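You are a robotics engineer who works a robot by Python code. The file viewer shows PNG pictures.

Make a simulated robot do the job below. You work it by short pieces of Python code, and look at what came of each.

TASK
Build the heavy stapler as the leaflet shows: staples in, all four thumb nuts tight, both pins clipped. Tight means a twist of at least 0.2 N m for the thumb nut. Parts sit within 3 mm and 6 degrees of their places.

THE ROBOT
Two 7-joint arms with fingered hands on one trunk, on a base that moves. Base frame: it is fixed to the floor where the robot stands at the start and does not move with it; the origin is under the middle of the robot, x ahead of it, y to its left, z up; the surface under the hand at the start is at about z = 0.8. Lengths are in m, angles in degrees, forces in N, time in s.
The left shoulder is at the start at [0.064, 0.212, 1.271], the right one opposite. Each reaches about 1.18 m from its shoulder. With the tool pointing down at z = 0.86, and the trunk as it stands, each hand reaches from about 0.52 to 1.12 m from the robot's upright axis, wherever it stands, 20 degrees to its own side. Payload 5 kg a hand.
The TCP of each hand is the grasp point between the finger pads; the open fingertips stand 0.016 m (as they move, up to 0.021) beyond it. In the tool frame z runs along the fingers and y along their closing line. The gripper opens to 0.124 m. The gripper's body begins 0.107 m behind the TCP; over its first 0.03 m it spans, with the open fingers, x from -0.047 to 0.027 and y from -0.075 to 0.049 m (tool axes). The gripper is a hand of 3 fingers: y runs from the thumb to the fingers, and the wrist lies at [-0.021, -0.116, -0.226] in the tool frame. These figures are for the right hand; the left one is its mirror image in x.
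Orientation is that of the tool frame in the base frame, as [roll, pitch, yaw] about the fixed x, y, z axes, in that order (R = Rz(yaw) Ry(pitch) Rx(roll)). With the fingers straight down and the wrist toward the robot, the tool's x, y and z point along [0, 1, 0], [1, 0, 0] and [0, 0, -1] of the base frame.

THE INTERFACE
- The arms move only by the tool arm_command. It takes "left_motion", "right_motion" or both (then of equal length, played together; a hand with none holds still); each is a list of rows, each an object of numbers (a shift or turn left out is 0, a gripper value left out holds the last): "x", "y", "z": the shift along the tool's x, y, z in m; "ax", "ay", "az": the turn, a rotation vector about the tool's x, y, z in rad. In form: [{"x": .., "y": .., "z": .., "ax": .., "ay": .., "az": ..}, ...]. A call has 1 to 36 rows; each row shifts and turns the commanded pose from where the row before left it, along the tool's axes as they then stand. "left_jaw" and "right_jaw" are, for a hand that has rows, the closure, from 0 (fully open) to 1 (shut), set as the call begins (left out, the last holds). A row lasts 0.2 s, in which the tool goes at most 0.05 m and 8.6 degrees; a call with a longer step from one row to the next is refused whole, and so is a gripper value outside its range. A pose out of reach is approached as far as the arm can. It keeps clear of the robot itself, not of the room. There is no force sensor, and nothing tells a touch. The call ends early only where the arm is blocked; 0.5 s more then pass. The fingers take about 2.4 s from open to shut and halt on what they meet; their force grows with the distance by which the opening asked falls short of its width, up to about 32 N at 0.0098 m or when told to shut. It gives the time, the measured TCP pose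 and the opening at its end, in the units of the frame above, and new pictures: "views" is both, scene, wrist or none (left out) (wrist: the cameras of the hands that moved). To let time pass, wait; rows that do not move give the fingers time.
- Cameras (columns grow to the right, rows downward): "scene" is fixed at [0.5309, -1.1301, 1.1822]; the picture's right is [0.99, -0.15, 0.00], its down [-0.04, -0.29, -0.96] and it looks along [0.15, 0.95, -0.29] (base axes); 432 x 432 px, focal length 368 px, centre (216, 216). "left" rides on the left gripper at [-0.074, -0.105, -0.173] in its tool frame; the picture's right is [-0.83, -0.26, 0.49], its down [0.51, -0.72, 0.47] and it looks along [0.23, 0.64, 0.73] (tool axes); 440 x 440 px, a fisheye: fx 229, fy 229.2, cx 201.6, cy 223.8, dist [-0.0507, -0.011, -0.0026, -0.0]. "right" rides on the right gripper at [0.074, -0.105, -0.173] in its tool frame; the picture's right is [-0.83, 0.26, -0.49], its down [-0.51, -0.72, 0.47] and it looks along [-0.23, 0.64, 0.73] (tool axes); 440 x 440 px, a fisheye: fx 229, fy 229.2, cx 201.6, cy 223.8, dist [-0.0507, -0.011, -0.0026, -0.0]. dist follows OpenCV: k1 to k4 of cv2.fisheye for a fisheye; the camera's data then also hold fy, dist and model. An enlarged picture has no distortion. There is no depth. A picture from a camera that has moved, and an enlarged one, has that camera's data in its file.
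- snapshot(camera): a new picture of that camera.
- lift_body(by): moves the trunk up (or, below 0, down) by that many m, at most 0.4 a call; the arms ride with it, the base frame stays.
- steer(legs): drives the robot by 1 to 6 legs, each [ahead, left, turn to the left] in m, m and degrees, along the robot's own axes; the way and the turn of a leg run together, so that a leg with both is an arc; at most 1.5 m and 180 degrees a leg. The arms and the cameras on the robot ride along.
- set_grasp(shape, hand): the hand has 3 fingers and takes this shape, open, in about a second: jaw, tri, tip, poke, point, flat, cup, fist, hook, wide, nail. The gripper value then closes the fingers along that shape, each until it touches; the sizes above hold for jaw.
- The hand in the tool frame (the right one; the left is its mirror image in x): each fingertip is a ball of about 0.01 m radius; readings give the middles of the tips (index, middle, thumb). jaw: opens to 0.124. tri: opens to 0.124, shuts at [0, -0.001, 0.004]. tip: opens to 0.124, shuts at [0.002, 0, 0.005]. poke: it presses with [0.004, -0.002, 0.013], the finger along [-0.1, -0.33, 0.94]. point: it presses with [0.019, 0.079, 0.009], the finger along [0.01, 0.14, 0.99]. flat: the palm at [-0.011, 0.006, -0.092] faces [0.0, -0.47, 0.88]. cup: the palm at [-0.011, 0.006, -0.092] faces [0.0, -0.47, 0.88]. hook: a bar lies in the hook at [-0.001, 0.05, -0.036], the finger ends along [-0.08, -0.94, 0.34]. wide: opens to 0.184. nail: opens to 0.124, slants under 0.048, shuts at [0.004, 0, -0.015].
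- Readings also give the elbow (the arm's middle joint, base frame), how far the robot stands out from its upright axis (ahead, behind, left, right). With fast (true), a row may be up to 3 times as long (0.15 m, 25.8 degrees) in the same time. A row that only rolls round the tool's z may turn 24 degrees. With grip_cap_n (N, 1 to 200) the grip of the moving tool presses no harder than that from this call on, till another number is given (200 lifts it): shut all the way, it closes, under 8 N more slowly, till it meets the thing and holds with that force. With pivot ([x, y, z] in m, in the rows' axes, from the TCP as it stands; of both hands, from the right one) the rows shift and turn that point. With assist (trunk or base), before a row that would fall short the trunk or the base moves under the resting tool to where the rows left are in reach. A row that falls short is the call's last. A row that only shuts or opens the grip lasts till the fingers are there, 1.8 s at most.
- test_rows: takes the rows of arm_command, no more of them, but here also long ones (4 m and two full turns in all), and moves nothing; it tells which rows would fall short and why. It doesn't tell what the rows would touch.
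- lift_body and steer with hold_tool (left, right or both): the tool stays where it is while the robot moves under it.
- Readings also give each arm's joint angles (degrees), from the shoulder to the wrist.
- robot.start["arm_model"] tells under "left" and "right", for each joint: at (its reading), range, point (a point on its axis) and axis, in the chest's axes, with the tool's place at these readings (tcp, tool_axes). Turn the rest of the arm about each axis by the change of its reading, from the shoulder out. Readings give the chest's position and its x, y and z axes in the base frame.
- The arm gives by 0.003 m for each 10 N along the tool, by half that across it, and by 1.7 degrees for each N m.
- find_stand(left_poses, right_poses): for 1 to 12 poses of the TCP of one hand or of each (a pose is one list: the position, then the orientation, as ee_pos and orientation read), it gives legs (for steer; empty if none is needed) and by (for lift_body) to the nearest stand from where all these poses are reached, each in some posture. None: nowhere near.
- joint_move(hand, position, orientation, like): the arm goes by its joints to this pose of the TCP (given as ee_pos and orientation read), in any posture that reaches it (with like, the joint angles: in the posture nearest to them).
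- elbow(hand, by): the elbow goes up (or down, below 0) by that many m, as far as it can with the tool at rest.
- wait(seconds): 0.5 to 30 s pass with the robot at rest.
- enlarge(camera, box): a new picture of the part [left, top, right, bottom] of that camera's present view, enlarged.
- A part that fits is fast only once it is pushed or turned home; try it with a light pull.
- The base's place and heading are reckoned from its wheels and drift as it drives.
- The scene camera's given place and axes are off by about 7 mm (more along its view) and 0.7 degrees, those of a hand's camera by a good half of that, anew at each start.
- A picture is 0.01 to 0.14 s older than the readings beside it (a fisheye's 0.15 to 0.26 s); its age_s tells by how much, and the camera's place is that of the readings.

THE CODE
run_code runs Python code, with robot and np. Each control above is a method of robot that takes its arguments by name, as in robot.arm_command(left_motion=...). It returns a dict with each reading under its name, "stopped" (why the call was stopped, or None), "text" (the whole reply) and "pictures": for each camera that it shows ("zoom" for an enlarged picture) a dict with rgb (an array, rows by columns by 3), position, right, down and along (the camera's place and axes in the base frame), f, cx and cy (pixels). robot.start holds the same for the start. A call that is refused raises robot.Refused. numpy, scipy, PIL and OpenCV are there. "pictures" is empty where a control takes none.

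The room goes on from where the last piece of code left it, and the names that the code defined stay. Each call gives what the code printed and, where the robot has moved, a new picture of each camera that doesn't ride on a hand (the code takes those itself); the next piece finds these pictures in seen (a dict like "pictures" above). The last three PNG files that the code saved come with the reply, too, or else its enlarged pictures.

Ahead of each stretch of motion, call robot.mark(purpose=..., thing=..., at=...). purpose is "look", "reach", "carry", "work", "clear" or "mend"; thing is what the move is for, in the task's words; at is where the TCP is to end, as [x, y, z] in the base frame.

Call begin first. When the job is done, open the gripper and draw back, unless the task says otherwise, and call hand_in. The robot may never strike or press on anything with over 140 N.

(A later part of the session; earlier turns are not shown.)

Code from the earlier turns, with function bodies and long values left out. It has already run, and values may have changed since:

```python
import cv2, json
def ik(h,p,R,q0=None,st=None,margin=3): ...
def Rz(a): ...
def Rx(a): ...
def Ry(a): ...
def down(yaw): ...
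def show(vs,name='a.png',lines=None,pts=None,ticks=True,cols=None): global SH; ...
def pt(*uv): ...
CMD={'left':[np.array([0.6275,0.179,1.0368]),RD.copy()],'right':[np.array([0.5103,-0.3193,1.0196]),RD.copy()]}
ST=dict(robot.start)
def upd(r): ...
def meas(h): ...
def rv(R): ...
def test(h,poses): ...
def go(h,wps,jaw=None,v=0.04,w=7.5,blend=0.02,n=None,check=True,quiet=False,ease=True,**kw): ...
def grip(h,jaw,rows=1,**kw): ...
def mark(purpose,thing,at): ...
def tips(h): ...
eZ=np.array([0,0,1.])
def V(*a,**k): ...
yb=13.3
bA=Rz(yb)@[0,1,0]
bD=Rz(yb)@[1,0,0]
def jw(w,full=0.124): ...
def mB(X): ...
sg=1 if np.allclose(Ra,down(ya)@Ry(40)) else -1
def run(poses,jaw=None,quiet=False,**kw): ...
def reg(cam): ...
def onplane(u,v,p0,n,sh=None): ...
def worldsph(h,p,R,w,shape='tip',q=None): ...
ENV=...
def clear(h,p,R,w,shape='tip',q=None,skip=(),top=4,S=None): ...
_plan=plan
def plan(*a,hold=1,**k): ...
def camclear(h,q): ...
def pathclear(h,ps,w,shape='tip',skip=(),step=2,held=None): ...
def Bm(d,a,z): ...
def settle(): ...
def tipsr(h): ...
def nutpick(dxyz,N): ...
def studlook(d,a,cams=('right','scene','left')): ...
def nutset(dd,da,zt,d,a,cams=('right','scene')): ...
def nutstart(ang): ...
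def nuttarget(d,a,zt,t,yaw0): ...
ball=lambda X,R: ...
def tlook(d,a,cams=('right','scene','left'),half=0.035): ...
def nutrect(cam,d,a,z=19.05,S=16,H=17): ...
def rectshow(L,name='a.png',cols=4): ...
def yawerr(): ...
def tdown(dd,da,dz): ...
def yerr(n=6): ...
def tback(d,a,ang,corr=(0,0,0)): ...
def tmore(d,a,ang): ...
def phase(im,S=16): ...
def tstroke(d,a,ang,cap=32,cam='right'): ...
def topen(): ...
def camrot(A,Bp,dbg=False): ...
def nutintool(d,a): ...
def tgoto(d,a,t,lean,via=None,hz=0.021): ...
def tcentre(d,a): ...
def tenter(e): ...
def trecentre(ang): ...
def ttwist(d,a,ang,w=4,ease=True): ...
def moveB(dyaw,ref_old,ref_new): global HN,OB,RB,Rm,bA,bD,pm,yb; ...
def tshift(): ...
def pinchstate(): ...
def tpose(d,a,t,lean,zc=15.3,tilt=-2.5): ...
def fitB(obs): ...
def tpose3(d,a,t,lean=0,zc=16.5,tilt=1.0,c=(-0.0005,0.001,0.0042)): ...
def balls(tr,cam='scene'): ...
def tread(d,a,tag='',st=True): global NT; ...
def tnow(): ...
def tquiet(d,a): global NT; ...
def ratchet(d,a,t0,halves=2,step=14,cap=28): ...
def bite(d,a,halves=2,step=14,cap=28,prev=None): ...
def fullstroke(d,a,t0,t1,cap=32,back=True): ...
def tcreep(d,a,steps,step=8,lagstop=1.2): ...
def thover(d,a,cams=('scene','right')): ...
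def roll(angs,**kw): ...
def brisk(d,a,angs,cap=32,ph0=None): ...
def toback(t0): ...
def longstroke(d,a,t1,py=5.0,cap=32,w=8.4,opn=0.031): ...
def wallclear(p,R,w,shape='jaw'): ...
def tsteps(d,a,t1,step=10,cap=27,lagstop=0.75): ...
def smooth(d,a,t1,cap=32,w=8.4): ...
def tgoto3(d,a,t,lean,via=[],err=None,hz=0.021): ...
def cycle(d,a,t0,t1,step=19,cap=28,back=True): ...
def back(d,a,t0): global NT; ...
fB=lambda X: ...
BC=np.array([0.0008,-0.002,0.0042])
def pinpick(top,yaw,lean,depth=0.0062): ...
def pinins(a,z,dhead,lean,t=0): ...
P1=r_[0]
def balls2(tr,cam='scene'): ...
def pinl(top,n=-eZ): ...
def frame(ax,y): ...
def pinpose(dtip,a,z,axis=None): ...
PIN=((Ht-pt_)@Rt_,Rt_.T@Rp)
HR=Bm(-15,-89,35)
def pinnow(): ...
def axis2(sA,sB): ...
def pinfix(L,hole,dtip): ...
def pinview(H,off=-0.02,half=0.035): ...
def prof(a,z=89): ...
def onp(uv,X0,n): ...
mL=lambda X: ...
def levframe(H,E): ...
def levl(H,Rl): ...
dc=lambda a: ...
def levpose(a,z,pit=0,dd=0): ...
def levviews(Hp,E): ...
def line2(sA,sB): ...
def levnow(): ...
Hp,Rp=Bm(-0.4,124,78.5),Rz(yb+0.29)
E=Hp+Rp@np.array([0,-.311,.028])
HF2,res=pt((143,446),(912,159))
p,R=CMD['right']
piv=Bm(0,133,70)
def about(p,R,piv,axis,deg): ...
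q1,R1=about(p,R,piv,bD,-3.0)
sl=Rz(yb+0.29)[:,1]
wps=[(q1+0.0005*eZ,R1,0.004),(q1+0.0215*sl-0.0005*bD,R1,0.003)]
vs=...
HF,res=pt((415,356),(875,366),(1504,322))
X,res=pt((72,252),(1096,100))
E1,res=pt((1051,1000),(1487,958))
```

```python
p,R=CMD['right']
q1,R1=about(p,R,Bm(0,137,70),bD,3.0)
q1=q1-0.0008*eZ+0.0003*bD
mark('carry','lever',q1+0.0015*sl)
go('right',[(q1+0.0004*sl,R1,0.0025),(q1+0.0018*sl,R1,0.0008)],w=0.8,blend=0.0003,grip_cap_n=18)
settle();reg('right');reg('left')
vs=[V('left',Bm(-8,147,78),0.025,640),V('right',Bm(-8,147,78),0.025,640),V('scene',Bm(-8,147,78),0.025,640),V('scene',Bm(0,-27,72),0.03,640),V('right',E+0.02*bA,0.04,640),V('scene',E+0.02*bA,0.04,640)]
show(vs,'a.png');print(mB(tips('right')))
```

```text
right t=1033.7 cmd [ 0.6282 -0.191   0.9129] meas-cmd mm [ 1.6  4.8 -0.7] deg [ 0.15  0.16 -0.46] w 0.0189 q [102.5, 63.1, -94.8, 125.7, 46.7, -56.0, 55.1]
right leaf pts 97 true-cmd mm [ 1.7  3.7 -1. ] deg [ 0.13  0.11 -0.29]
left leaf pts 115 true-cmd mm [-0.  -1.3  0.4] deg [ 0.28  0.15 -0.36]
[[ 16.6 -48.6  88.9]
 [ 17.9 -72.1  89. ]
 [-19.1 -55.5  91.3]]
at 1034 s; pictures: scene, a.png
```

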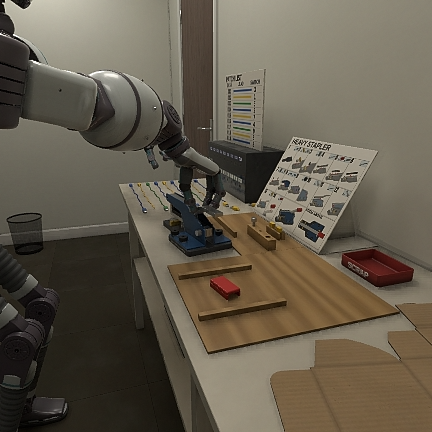

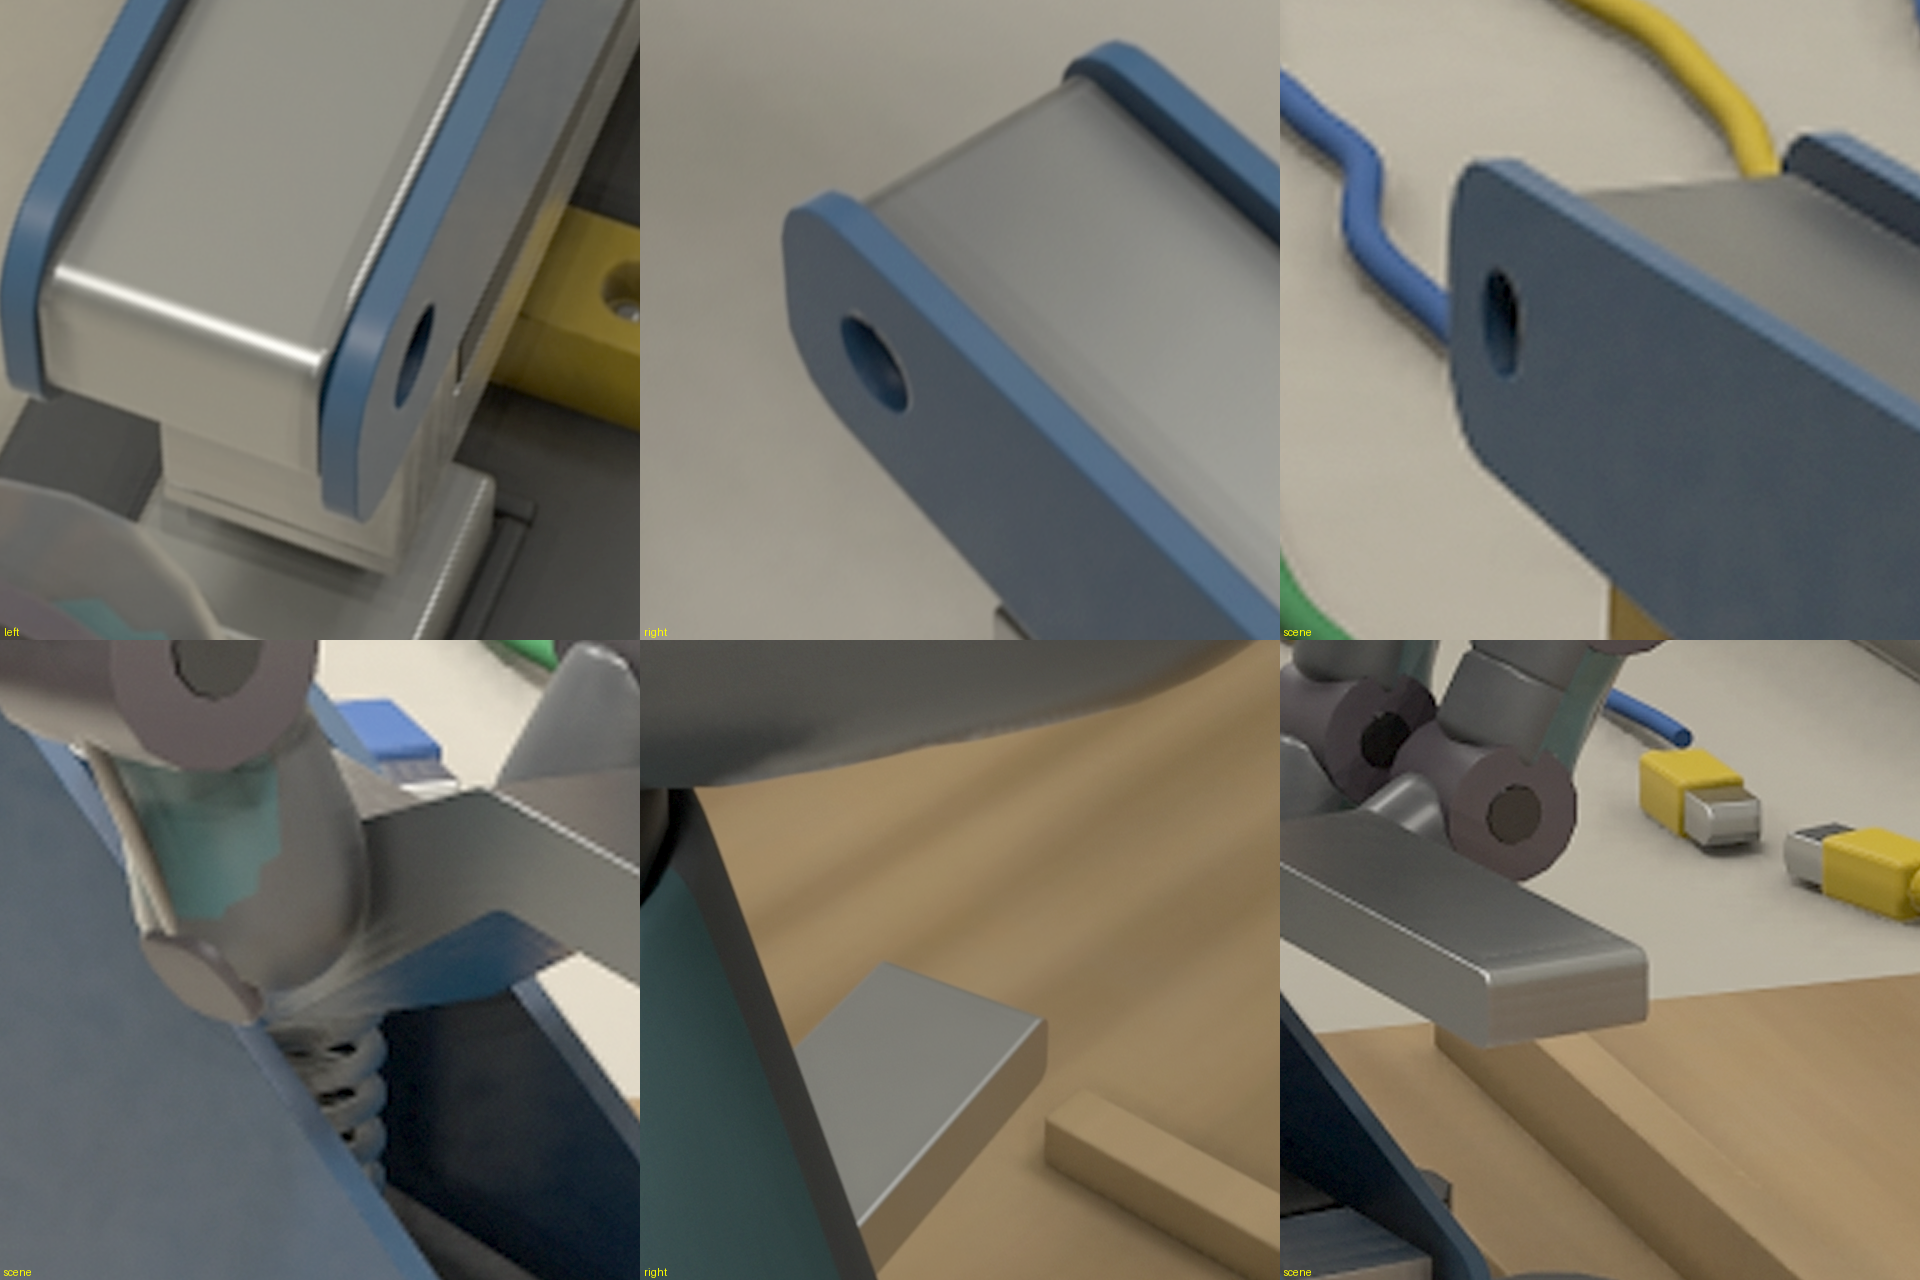

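```python
HF,res=pt((415,356),(874,363),(1502,322));print('near hole',mB(HF),res)
X,res=pt((57,270),(1082,78));print('front top edge',mB(X),res)
E1,res=pt((1043,1020),(1488,975));print('end',mB(E1),res)
vs=[V('scene',HF,0.009,640),V('right',HF,0.009,640),V('left',HF,0.009,640)]
show(vs,'a.png')
```

```text
near hole [-16.1 147.5  78.4] [0.0001, 0.0, 0.0001]
front top edge [ 10.5 155.2  86.4] [0.0003, 0.0003]
end [ -12.7 -163.   105.5] [0.0001, 0.0001]
at 1034 s; pictures: a.png
```

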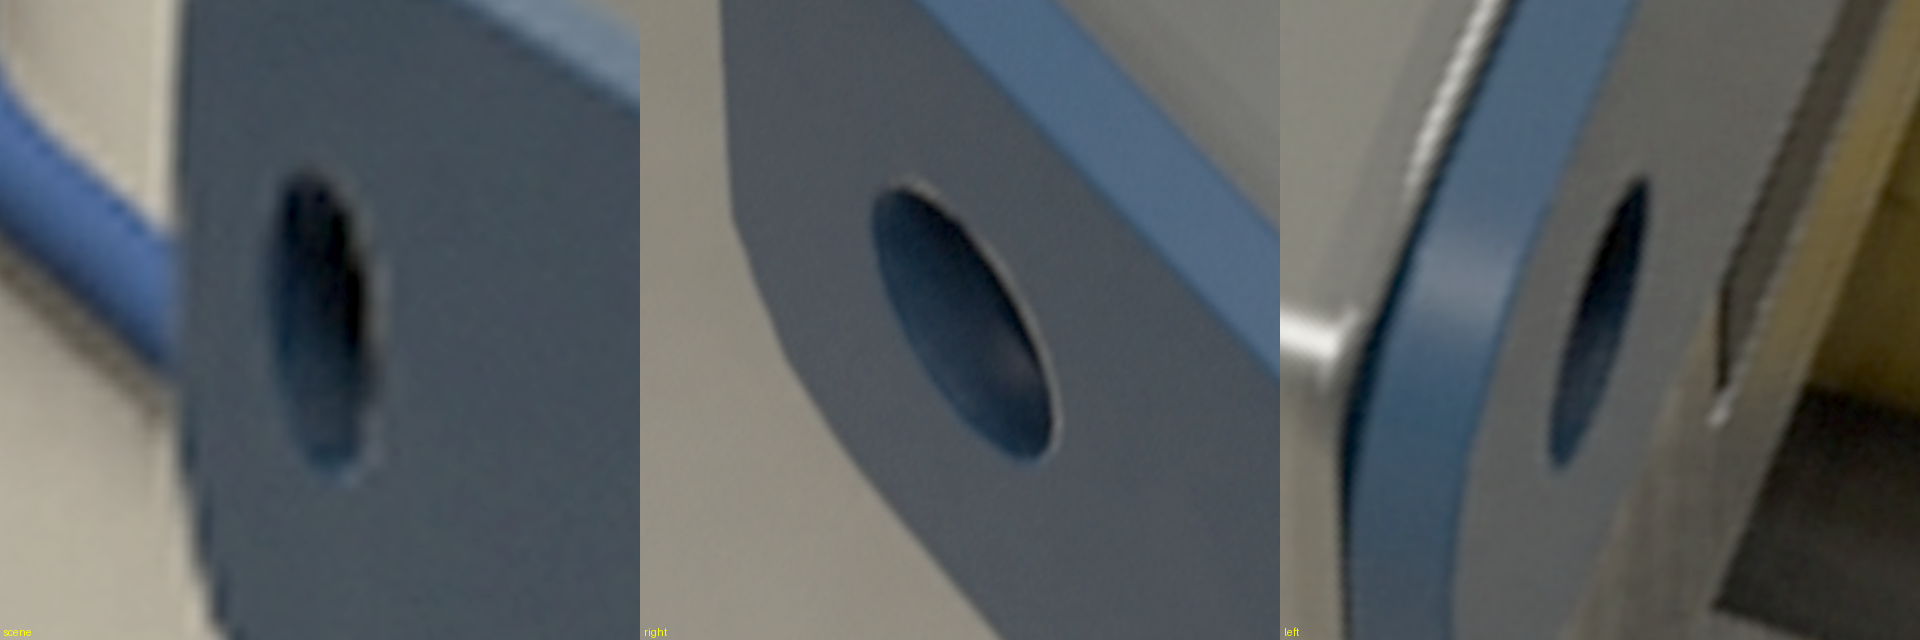

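```python
p,R=CMD['right'];m0=meas('right')[0]
v0=V('left',Bm(0,152,84),0.02,640)
mark('work','lever',p-0.0014*sl)
go('right',[(p-0.0014*sl,R)],v=0.0005,grip_cap_n=18,quiet=True)
print('moved',((meas('right')[0]-m0)@RB*1000).round(1))
settle();reg('right');reg('left')
vs=[v0,V('left',Bm(0,152,84),0.02,640),V('right',Bm(0,152,84),0.02,640)]
show(vs,'a.png')
```

```text
moved [-0.1 -1.1 -0.7]
right leaf pts 97 true-cmd mm [ 1.3  4.4 -0.5] deg [ 0.13  0.13 -0.28]
left leaf pts 115 true-cmd mm [-0.1 -1.2  0.3] deg [ 0.27  0.15 -0.36]
at 1036 s; pictures: scene, a.png
```

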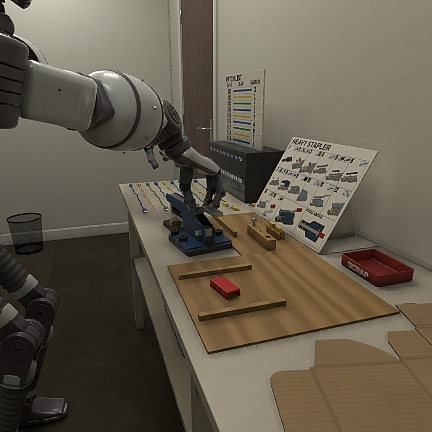

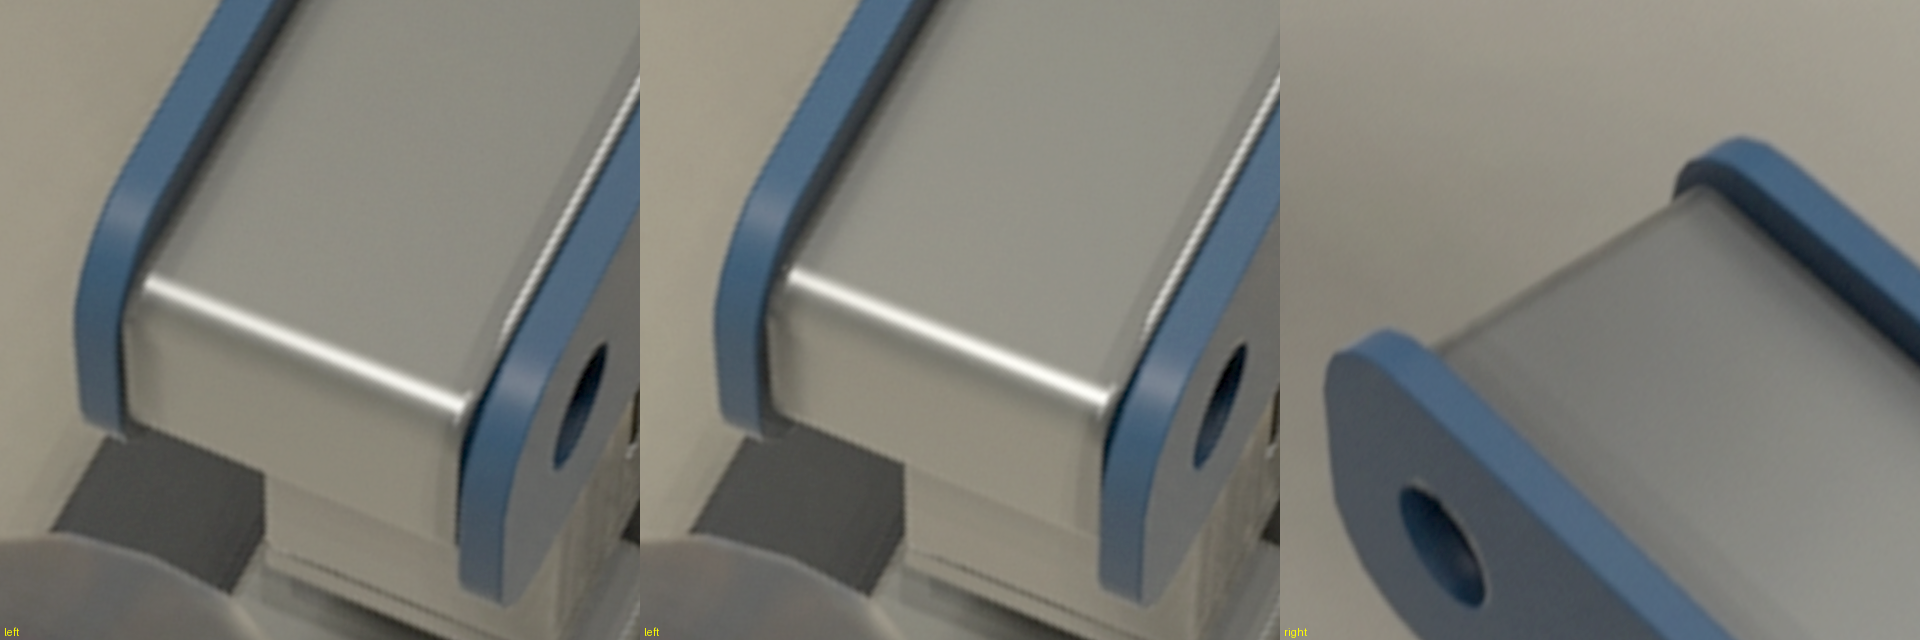

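```python
print(PIN,BC)
HF=Bm(-16,147.5,78.4)
vs=[V('scene',P1-0.01*eZ,0.035,640),V('left',P1-0.01*eZ,0.035,640),V('right',P1-0.01*eZ,0.035,640)]
show(vs,'a.png',pts=[P1])
print(mB(CMD['left'][0]),mB(tips('left')))
print(robot.start['arm_model']['right'] if False else [j['range'] for j in robot.start['arm_model']['right']['joints']] if 'joints' in robot.start['arm_model']['right'] else robot.start['arm_model']['right'].keys())
```

```text
(array([0.0065, 0.0011, 0.0035]), array([[-0.7095,  0.0075, -0.7047],
       [ 0.0046,  1.    ,  0.0059],
       [ 0.7047,  0.0009, -0.7095]])) [ 0.0008 -0.002   0.0042]
[ 16.2 223.1 169.5] [[ 51.1 211.7 165.7]
 [ 20.6 271.8 200.4]
 [-21.9 227.  166.3]]
dict_keys(['at', 'range', 'point', 'axis', 'slides', 'tcp', 'tool_axes'])
at 1036 s; pictures: a.png
```

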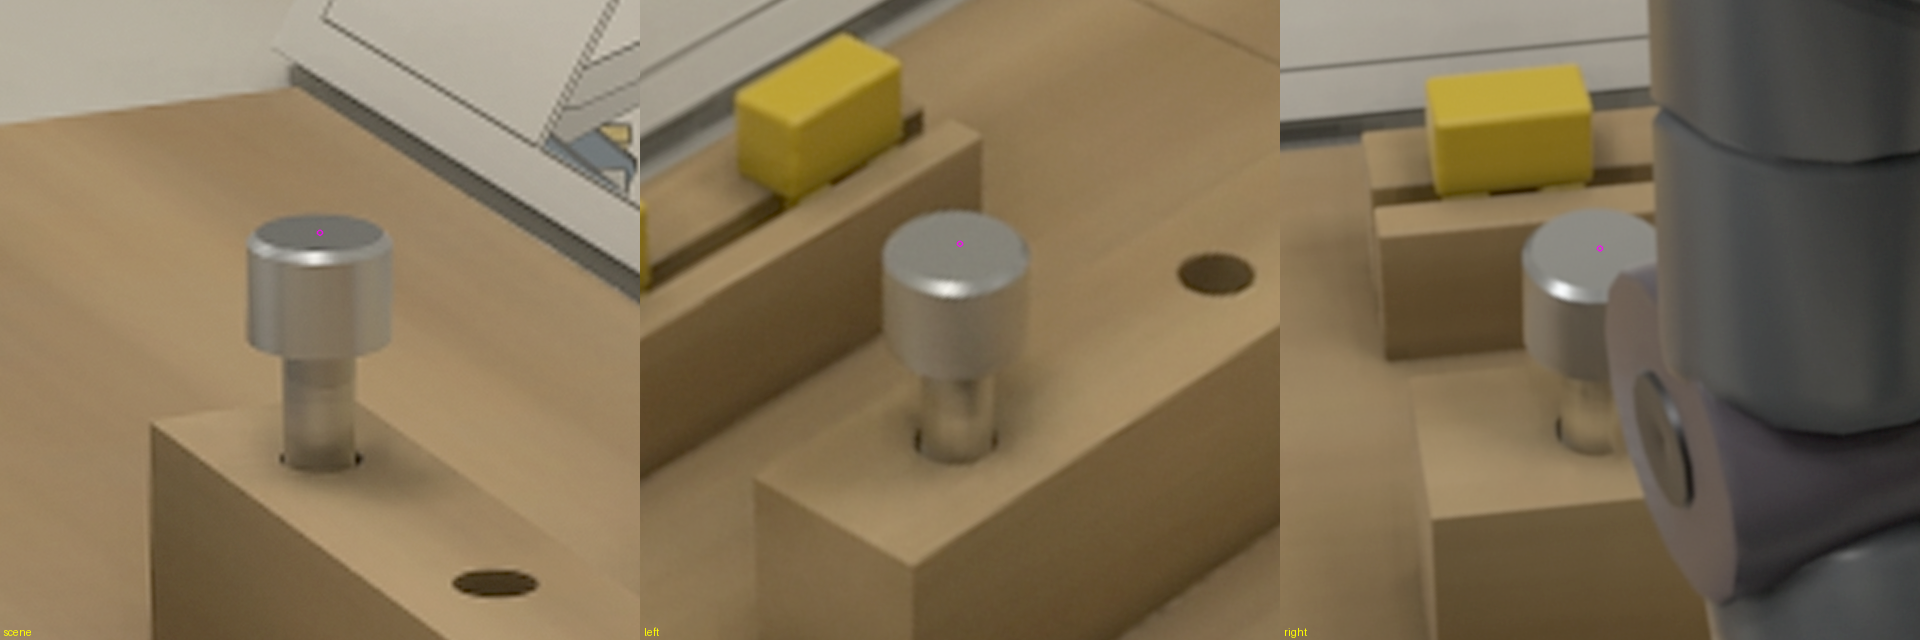

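```python
P1,res=pt((319,233),(956,246),(1594,247));print(P1,res,mB(P1))
def obox(c,Rb,half):
    c=np.array(c);half=np.array(half)
    def f(X):
        q=abs((X-c)@Rb)-half;return np.linalg.norm(np.maximum(q,0),axis=1)+np.minimum(q.max(1),0)
    return f
Hp,Rp=Bm(-0.5,146.8,78.4),Rz(yb+0.1)
_l=[obox(Hp+Rp@[0,-.088,0],Rp,[.0115,.097,.0087]),obox(Hp+Rp@[0,-.211,.012],Rp@Rx(-22),[.0115,.03,.0065]),obox(Hp+Rp@[0,-.274,.0225],Rp,[.0115,.038,.005])]
ENV['lever']=lambda X:np.min([f(X) for f in _l],axis=0)
ENV['pinR']=obox(Bm(0,-89,35),RB,[.029,.008,.008])
print(robot.start['arm_model']['right']['range'])
ERR=np.array([0.0014,0.0033,-0.001])
pp,Rpp=pinpick(P1,18,-45);pp=pp-ERR
p,R=CMD['right']
wA=[(p+0.03*eZ-0.004*bA,R,0.015),(p+0.055*eZ+0.04*bD-0.01*bA,down(20)@Ry(sg*-14))]
psA=[(p,R)]*2+plan('right',wA,0.04,7.5,0.02,None,hold=0)
_=pathclear('right',psA,0.04,'jaw');print('full open',clear('right',*psA[-1],0.124,'jaw'))
wB=[(pp+0.055*eZ-0.01*bD,down(18)@Ry(sg*-38)),(pp+0.02*eZ,Rpp,0.015)]
psB=_plan('right',wB,0.04,7.5,0.02,None,start=psA[-1]);_=pathclear('right',psA[-1:]+psB,0.03,'tip');print(test('right',psA+psB))
print(clear('right',pp,Rpp,0.027,'tip',top=5))
pe,Re=pinpose(-22,147.5,78.6);pf,_=pinpose(28,147.5,78.6)
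up=pp+0.05*eZ
wC=[(pp+0.055*eZ,Rpp),(np.array([0.72,-0.13,0.975]),down(30)@Ry(sg*-35)),(np.array([0.60,-0.10,0.995]),down(65)),(pe+np.array([0.0,-0.02,0.05]),down(100)@Ry(sg*32)),(pe,Re)]
psC=_plan('right',wC,0.035,7.5,0.03,None,start=(pp,Rpp))
held=np.c_[np.array([PIN[0]+PIN[1][:,0]*s for s in np.linspace(0.01,0.0565,6)]),np.full(6,0.004)]
S_=pathclear('right',psC,0.016,'tip',held=held,skip=('pin1','pinholder'),step=1);print(test('right',psA+psB+psC+[(pf,Re)]),pe,pf)
```

```text
[ 0.7893 -0.1465  0.8627] [0.0001, 0.0001, 0.0002] [164.8 -74.5  44.4]
[[-66.0, 170.0], [-23.0, 147.0], [-147.0, 147.0], [2.0, 144.0], [-164.0, 164.0], [-115.0, 115.0], [-172.0, 172.0]]
right 8 rows; ik err 0.0 end q [ 93.  64. -76. 118.  68. -52.  42.] cam 100 [('lever', (6.9, 0)), ('plateB', (16.5, 0)), ('plateA', (21.2, 0))]
full open [(37.8, 'lever'), (73.4, 'plateA'), (80.1, 'spring2'), (83.5, 'plateB')]
right 9 rows; ik err 0.0 end q [ 75.  48. -60.  85. 104. -42.   9.] cam 86 [('pin1', (12.2, 8)), ('lever', (32.4, 0)), ('pinholder', (32.6, 8)), ('clip1', (40.5, 8))]
True
[(3.9, 'pin1'), (13.5, 'pinholder'), (24.4, 'clip1'), (28.2, 'clip2'), (31.5, 'clipholder')]
right 21 rows; ik err 5.3 end q [ 62.  58. -66. 141.  47. -40. -46.] cam 70 [('plateA', (2.6, 20)), ('lever', (6.0, 20)), ('boardL', (6.5, 0)), ('table', (10.7, 0))]
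True [ 0.4863 -0.0234  0.9039] [ 0.5331 -0.006   0.9039]
at 1036 s; pictures: scene
```

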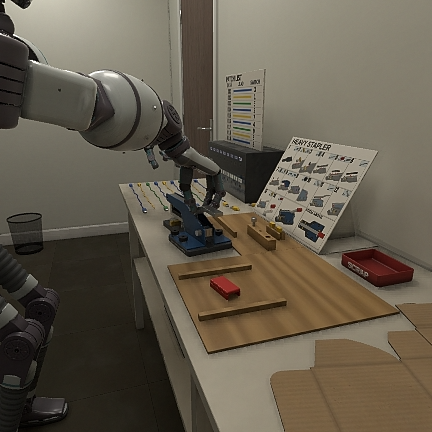

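```python
def pinframe(lean):
    p_,R_=pinpick(P1,18,lean);return (R_.T@(P1-p_),R_.T@frame(-eZ,R_[:,1]))
def pinpose(dtip,a,z,axis=None,roll=None):
    roll=ROLL if roll is None else roll
    axis=bD if axis is None else axis;R=frame(axis,np.cos(np.radians(roll))*bA+np.sin(np.radians(roll))*eZ)@PIN[1].T;return Bm(dtip,a,z)-0.0565*axis-R@PIN[0],R
PIN0=PIN;print(pinframe(-45))
ROLL=0
for lean in (-45,-55,-62):
    PIN=pinframe(lean);p_,R_=pinpick(P1,18,lean)
    q,e,a=ik('right',p_,R_,[75,48,-60,85,104,-42,9]);print('pick',lean,np.round(q),round(e,1),camclear('right',q),clear('right',p_,R_,0.027,'tip',q=q,top=4))
    for roll in (0,15,30):
        out=[]
        for dt in (-22,28):
            p_,R_=pinpose(dt,147.5,78.6,roll=roll);q,e,a=ik('right',p_,R_,[93,74,-99,130,110,-30,-110]);out.append((np.round(q).astype(int).tolist(),round(e,1),camclear('right',q)))
        print('  ',roll,out,clear('right',p_,R_,0.014,'tip',q=q,top=2))
PIN=PIN0
```

```text
(array([ 0.0052, -0.002 , -0.0002]), array([[-0.7071, -0.    , -0.7071],
       [ 0.    ,  1.    ,  0.    ],
       [ 0.7071, -0.    , -0.7071]]))
pick -45 [ 71.  46. -56.  83. 102. -43.   8.] 0.0 85 [(4.6, 'pin1'), (11.9, 'pinholder'), (22.4, 'clip1'), (26.6, 'clip2')]
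   0 [([79, 60, -85, 140, 39, -34, -35], np.float64(0.0), 77), ([79, 56, -82, 134, 46, -35, -40], np.float64(0.0), 75)] [(-3.7, 'plateA'), (-0.2, 'lever')]
   15 [([64, 63, -71, 136, 61, -20, -55], np.float64(0.0), 83), ([69, 59, -74, 130, 67, -20, -57], np.float64(0.0), 83)] [(-3.7, 'plateA'), (-0.2, 'lever')]
   30 [([52, 63, -62, 131, 119, -13, -107], np.float64(0.0), 88), ([58, 59, -65, 126, 118, -15, -104], np.float64(0.0), 87)] [(-3.7, 'plateA'), (-0.4, 'driver')]
pick -55 [ 66.  43. -48.  78. 111. -47.   1.] 0.0 80 [(4.6, 'pin1'), (11.7, 'pinholder'), (19.2, 'clip2'), (20.6, 'clip1')]
   0 [([92, 58, -94, 138, 53, -36, -34], np.float64(0.0), 75), ([85, 53, -83, 132, 61, -40, -43], np.float64(0.0), 69)] [(-3.9, 'plateA'), (-0.4, 'lever')]
   15 [([80, 62, -84, 134, 77, -23, -57], np.float64(0.0), 80), ([85, 58, -87, 128, 83, -22, -60], np.float64(0.0), 80)] [(-3.9, 'plateA'), (-0.4, 'lever')]
   30 [([64, 63, -71, 128, 121, -20, -99], np.float64(0.0), 82), ([68, 58, -71, 123, 121, -22, -97], np.float64(0.0), 80)] [(-3.9, 'plateA'), (-0.6, 'driver')]
pick -62 [ 62.  40. -42.  75. 115. -51.  -2.] 0.0 77 [(4.6, 'pin1'), (11.6, 'pinholder'), (14.0, 'clip2'), (19.3, 'clip1')]
   0 [([87, 56, -85, 135, 66, -44, -40], np.float64(0.0), 67), ([90, 52, -85, 129, 70, -43, -43], np.float64(0.0), 66)] [(-4.0, 'plateA'), (-0.6, 'lever')]
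   15 [([88, 61, -90, 131, 89, -26, -60], np.float64(0.0), 77), ([92, 56, -92, 125, 94, -26, -64], np.float64(0.0), 76)] [(-4.0, 'plateA'), (-0.6, 'lever')]
   30 [([70, 62, -74, 126, 123, -26, -94], np.float64(0.0), 76), ([72, 57, -72, 120, 122, -29, -92], np.float64(0.0), 74)] [(-4.0, 'plateA'), (-0.7, 'driver')]
at 1036 s; pictures: none, as the robot has not moved
```

```python
PL=-57;ROLL=15
pp,Rpp=pinpick(P1,18,PL,depth=0.0055)
PIN=(Rpp.T@(P1-pp),Rpp.T@frame(-eZ,Rpp[:,1]));pp=pp-ERR
p,R=CMD['right']
wA=[(p+0.03*eZ-0.004*bA,R,0.015),(p+0.055*eZ+0.04*bD-0.01*bA,down(20)@Ry(sg*-18))]
psA=[(p,R)]*2+plan('right',wA,0.04,7.5,0.02,None,hold=0)
wB=[(pp+0.055*eZ-0.01*bD,down(18)@Ry(sg*-48)),(pp+0.02*eZ,Rpp,0.015)]
psB=_plan('right',wB,0.04,7.5,0.02,None,start=psA[-1]);_=pathclear('right',psA[-1:]+psB,0.03,'tip');print(test('right',psA+psB))
pe,Re=pinpose(-23,147.5,78.6);pf,_=pinpose(25,147.5,78.6)
def wC_(pp,pe,Re): return [(pp+0.055*eZ,Rpp,0.015),(np.array([0.73,-0.14,0.975]),down(30)@Ry(sg*-42)),(np.array([0.60,-0.13,1.0]),down(65)@Ry(sg*-8)),(pe+np.array([0.0,-0.03,0.045]),down(98)@Ry(sg*22)@Rx(8)),(pe,Re)]
print(np.degrees(rv(down(110.4).T@Re)).round())
psC=_plan('right',wC_(pp,pe,Re),0.035,7.5,0.03,None,start=(pp,Rpp))
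held=np.c_[np.array([PIN[0]+PIN[1][:,0]*s for s in np.linspace(0.01,0.0525,6)]),np.full(6,0.004)]
S_=pathclear('right',psC+[(pf,Re)],0.016,'tip',held=held,skip=('pin1','pinholder'),step=1);print(test('right',psA+psB+psC+[(pf,Re)]),pe,pf)
SL=worldsph('left',*CMD['left'],0.053,'tip',ST['left_joint angles'])
def sdist(A,B_): return (np.linalg.norm(A[:,None,:3]-B_[None,:,:3],axis=2)-A[:,None,3]-B_[None,:,3]).min()*1000
print([round(sdist(S,SL)) for S in S_])
print([round(min(f(S[:,:3])[np.argmin(f(S[:,:3])-S[:,3])]-S[np.argmin(f(S[:,:3])-S[:,3]),3] for k,f in ENV.items() if k in('plateA','lever','plateB'))*1000) for S in S_])
```

```text
right 9 rows; ik err 0.0 end q [ 66.  44. -46.  79. 112. -48.   2.] cam 80 [('pin1', (12.9, 8)), ('lever', (32.5, 0)), ('pinholder', (33.1, 8)), ('clip2', (38.7, 8))]
True
[-15. -33.   4.]
right 25 rows; ik err 0.0 end q [ 72.  56. -71. 128.  84. -32. -62.] cam 72 [('lever', (-11.5, 24)), ('plateA', (-4.6, 24)), ('plateB', (-4.1, 24)), ('boardL', (5.9, 0))]
True [ 0.4863 -0.0212  0.9012] [ 0.5313 -0.0045  0.9012]
[309, 305, 300, 294, 280, 260, 245, 232, 218, 207, 194, 182, 170, 153, 134, 111, 90, 75, 67, 64, 63, 65, 67, 68, 44]
[62, 67, 73, 79, 90, 85, 82, 78, 69, 59, 53, 52, 53, 52, 46, 40, 34, 31, 31, 27, 18, 12, 9, 8, -12]
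at 1036 s; pictures: scene
```

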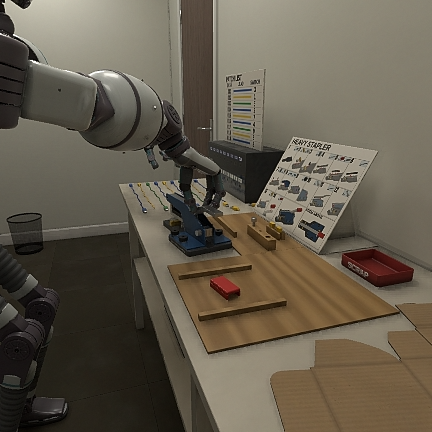

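```python
def wC_(pp,pe,Re): return [(pp+0.055*eZ,Rpp,0.015),(np.array([0.73,-0.14,0.975]),down(30)@Ry(sg*-42)),(np.array([0.60,-0.13,1.0]),down(65)@Ry(sg*-8)),(pe+np.array([0.0,-0.03,0.045]),down(98)@Ry(sg*22)@Rx(-9)),(pe,Re)]
mark('clear','lever',psA[-1][0])
run({'right':psA},{'right':jw(0.040)},grip_cap_n=20,quiet=True)
upd(robot.set_grasp(shape='tip',hand='right'))
mark('reach','front pin',pp)
go('right',wB,jaw=jw(0.027),blend=0.02)
settle();reg('right');reg('left')
print(ST['right_fingertips'],ST['right_gripper_width'])
tp=tipsr('right');print('mid of tips - pin top (d,a,z)',(((tp[0]+tp[2])/2-P1)@down(18)[:,[1,0,2]]*[1,1,-1]*1000).round(1))
vs=[V('scene',P1+0.005*eZ,0.04,640),V('left',P1+0.005*eZ,0.04,640),V('right',P1+0.005*eZ,0.04,640),V('left',Bm(0,152,84),0.02,640),V('scene',Bm(0,-27,72),0.03,640),V('left',HR,0.03,640)]
show(vs,'a.png',pts=[P1,tp[0],tp[2]])
```

```text
right t=1043.1 cmd [ 0.791  -0.1529  0.8798] meas-cmd mm [ 0.5  3.2 -3.4] deg [ 0.22  0.3  -0.16] w 0.031 q [80.0, 49.1, -71.6, 79.0, 133.7, -37.7, -7.5]
right leaf pts 101 true-cmd mm [ 0.6  3.4 -2.8] deg [ 0.23  0.19 -0.26]
left leaf pts 112 true-cmd mm [-0.3 -1.2  0.4] deg [ 0.27  0.15 -0.36]
[[0.0023, 0.0233, 0.005], [-0.013, -0.0039, -0.0569], [-0.0003, -0.0244, 0.0037]] 0.0276
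mid of tips - pin top (d,a,z) [ 0.8  0.6 12.8]
at 1044 s; pictures: scene, a.png
```

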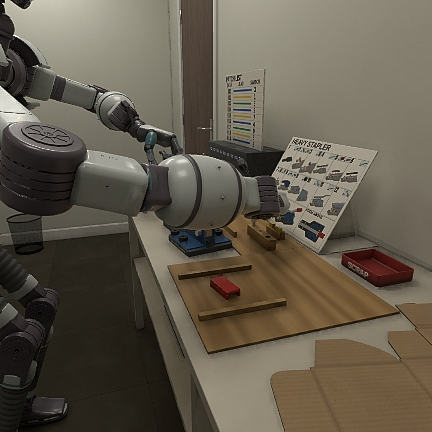

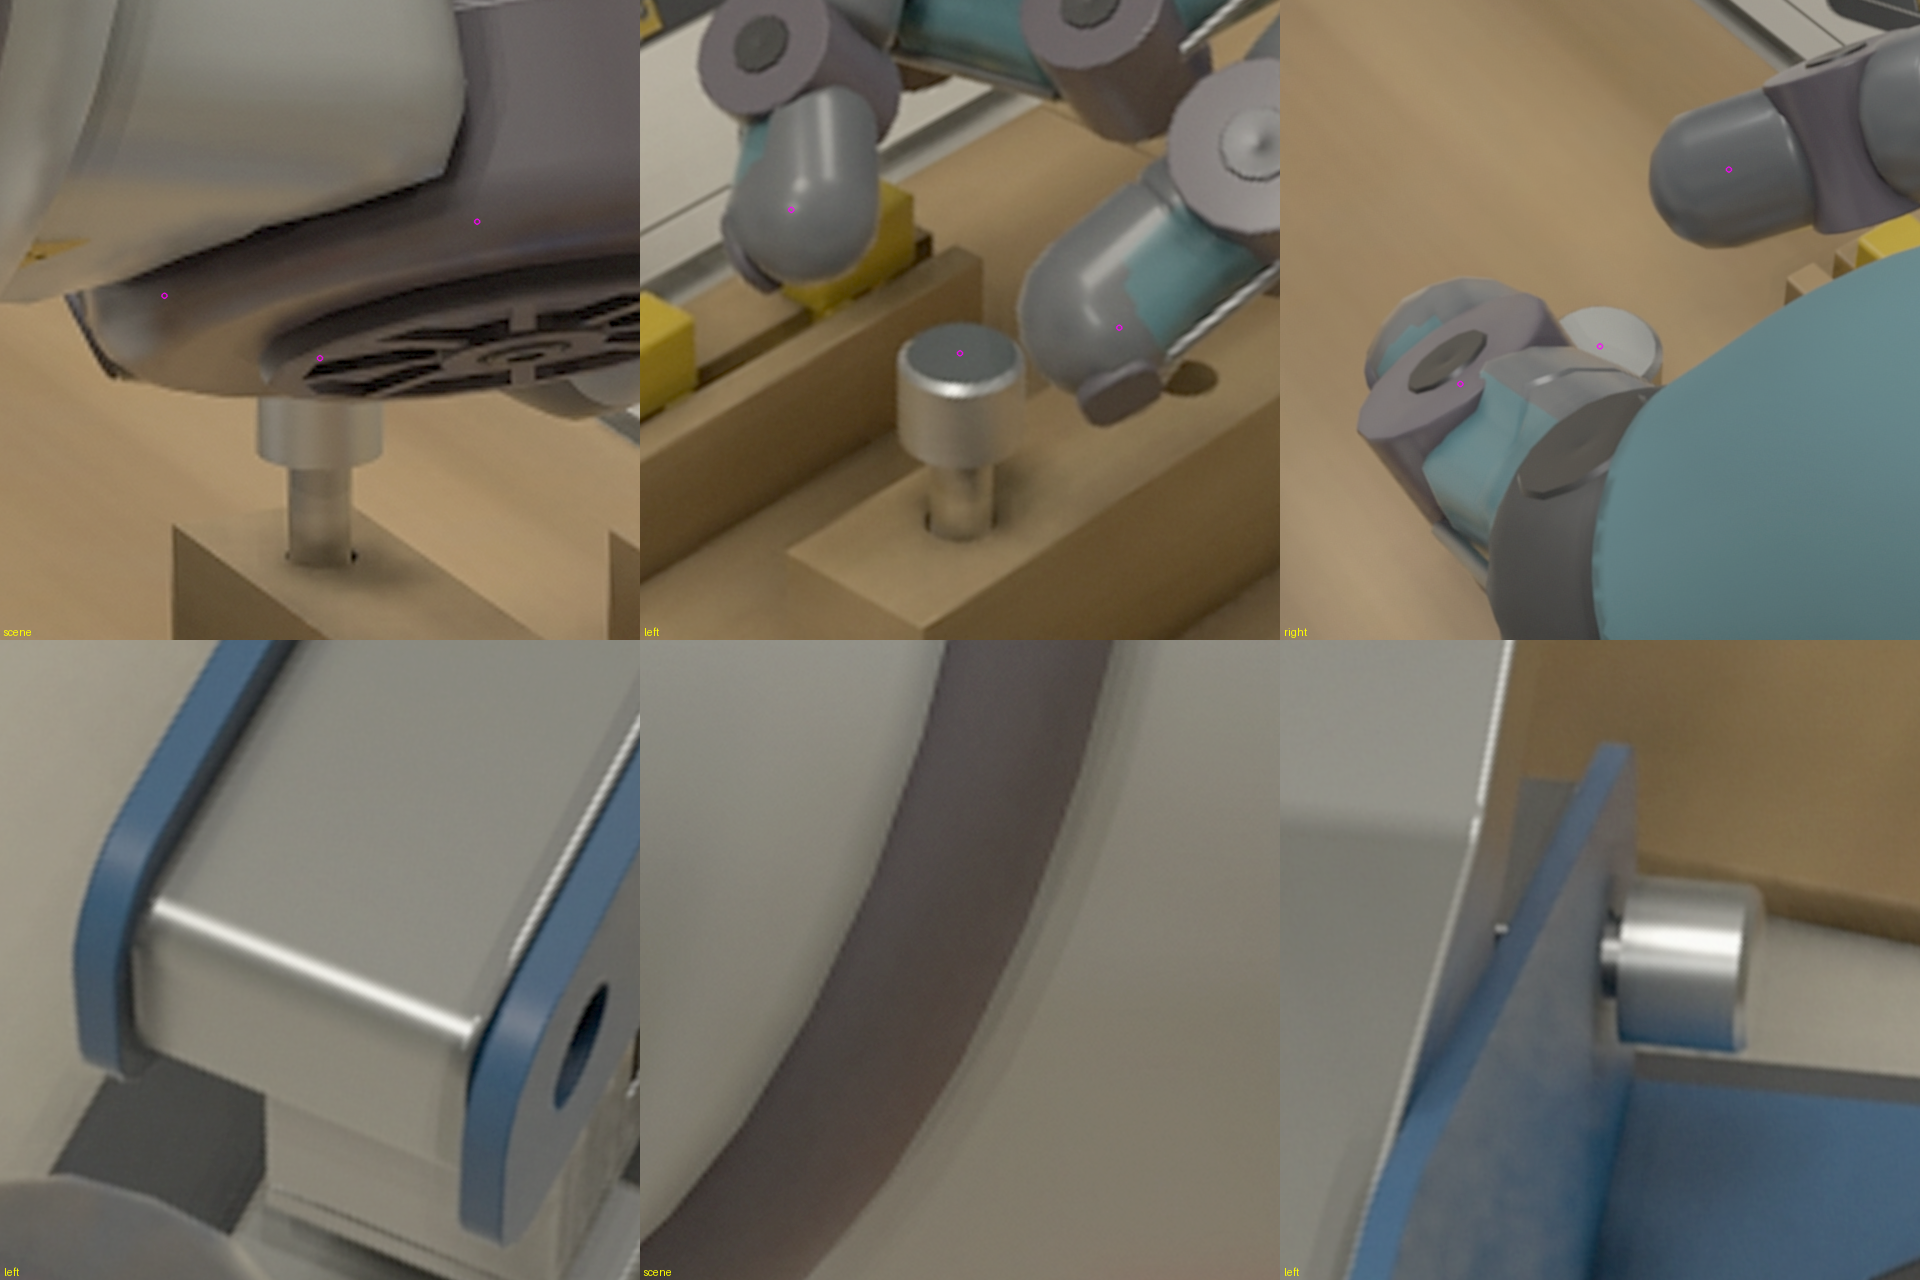

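```python
e18=down(18)[:,[1,0,2]]*[1,1,-1]
q=CMD['right'][0]+e18@np.array([0.2,-0.6,-18.7])/1000
go('right',[(q,Rpp)],v=0.006,quiet=True)
tp=tips('right');print('mid of tips - pin top',(((tp[0]+tp[2])/2-P1)@e18*1000).round(1))
settle();reg('right');tp=tipsr('right');print('mid of tips - pin top',(((tp[0]+tp[2])/2-P1)@e18*1000).round(1))
vs=[V('scene',P1-0.005*eZ,0.03,640),V('left',P1-0.005*eZ,0.03,640),V('right',P1-0.005*eZ,0.03,640)]
show(vs,'a.png',pts=[P1,tp[0],tp[2]])
```

```text
mid of tips - pin top [ 3.2  1.3 -3.9]
right leaf pts 106 true-cmd mm [ 1.3  4.4 -1.8] deg [ 0.24  0.19 -0.24]
mid of tips - pin top [ 2.6  0.5 -4.7]
at 1046 s; pictures: scene, a.png
```

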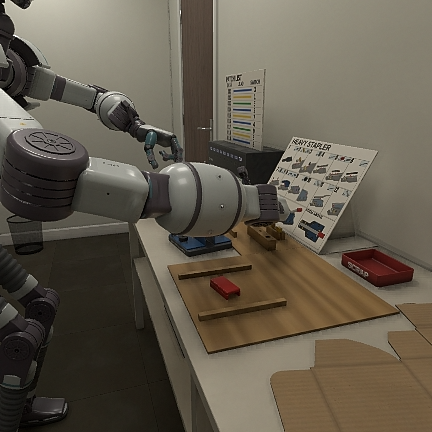

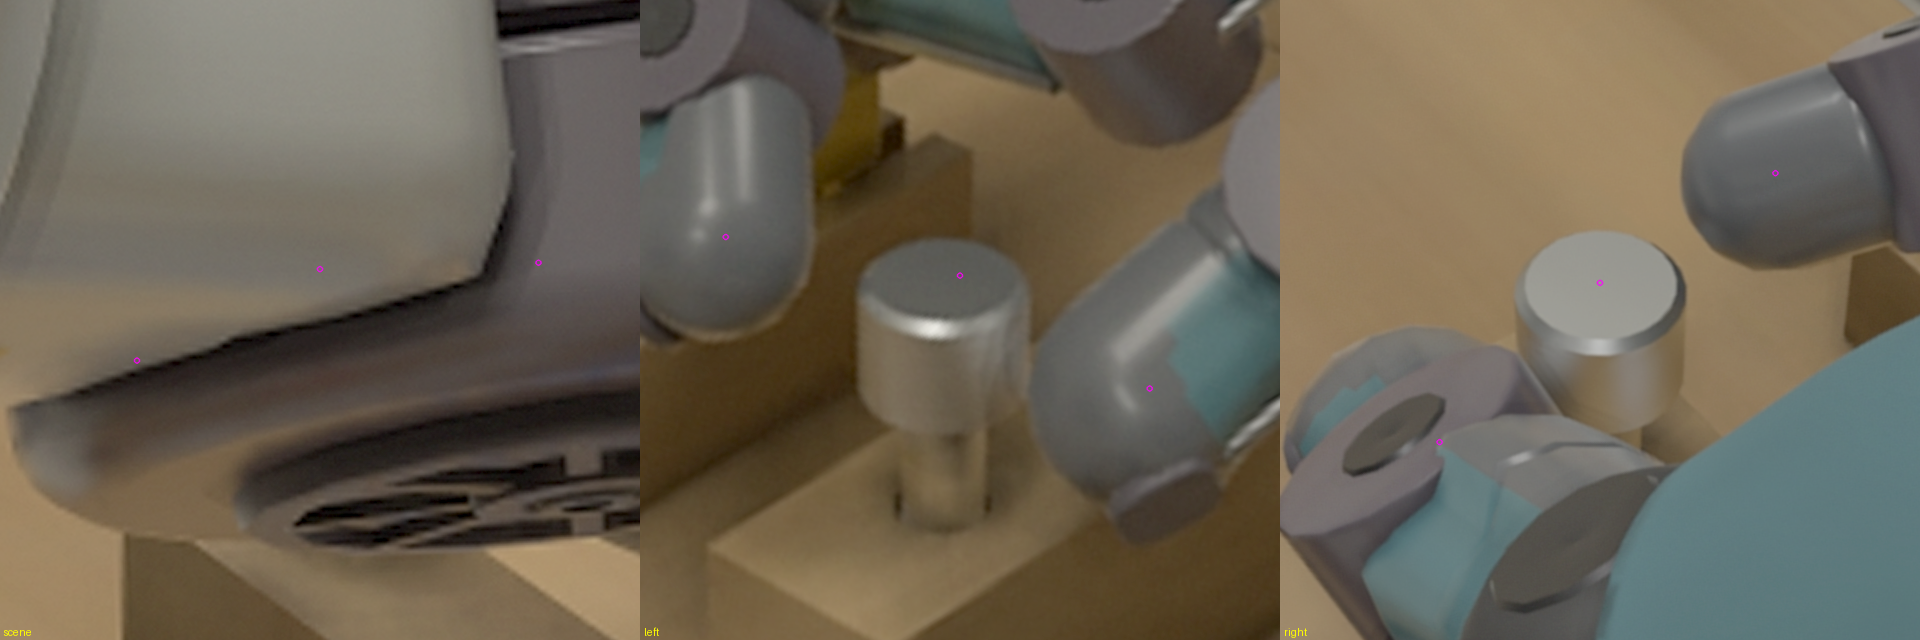

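```python
q=CMD['right'][0]+e18@np.array([-1.8,-0.3,-0.9])/1000
go('right',[(q,Rpp)],v=0.002,quiet=True)
grip('right',1.0,grip_cap_n=7.5)
pp=q.copy();print(ST['right_fingertips'])
mark('carry','front pin',pp+0.05*eZ)
go('right',[(pp+0.03*eZ,Rpp,0.007),(pp+0.05*eZ,Rpp,0.012)],grip_cap_n=7.5)
settle();reg('right');reg('left');ENV.pop('pin1',None)
X=P1+0.05*eZ-0.028*eZ
vs=[V('scene',X,0.04,640),V('left',X,0.04,640),V('right',X,0.04,640)]
show(vs,'a.png',lines=pinl(P1+0.05*eZ))
```

```text
right t=1047.8 cmd [ 0.7897 -0.1543  0.8602] meas-cmd mm [ 2.3  3.3 -1.9] deg [ 0.22  0.3  -0.16] w 0.0137 q [78.2, 48.3, -70.6, 77.6, 133.7, -38.0, -9.3]
[[0.0032, 0.0155, 0.0046], [-0.0124, -0.0036, -0.0596], [-0.0004, -0.0157, 0.0035]]
right t=1049.9 cmd [ 0.7897 -0.1543  0.9102] meas-cmd mm [ 3.2  1.8 -3.2] deg [ 0.22  0.3  -0.16] w 0.0116 q [81.8, 50.4, -71.8, 81.0, 132.5, -38.1, -4.3]
right leaf pts 96 true-cmd mm [ 2.7  2.4 -2.3] deg [ 0.22  0.19 -0.24]
left leaf pts 111 true-cmd mm [-0.3 -1.3  0.4] deg [ 0.28  0.12 -0.36]
at 1050 s; pictures: scene, a.png
```

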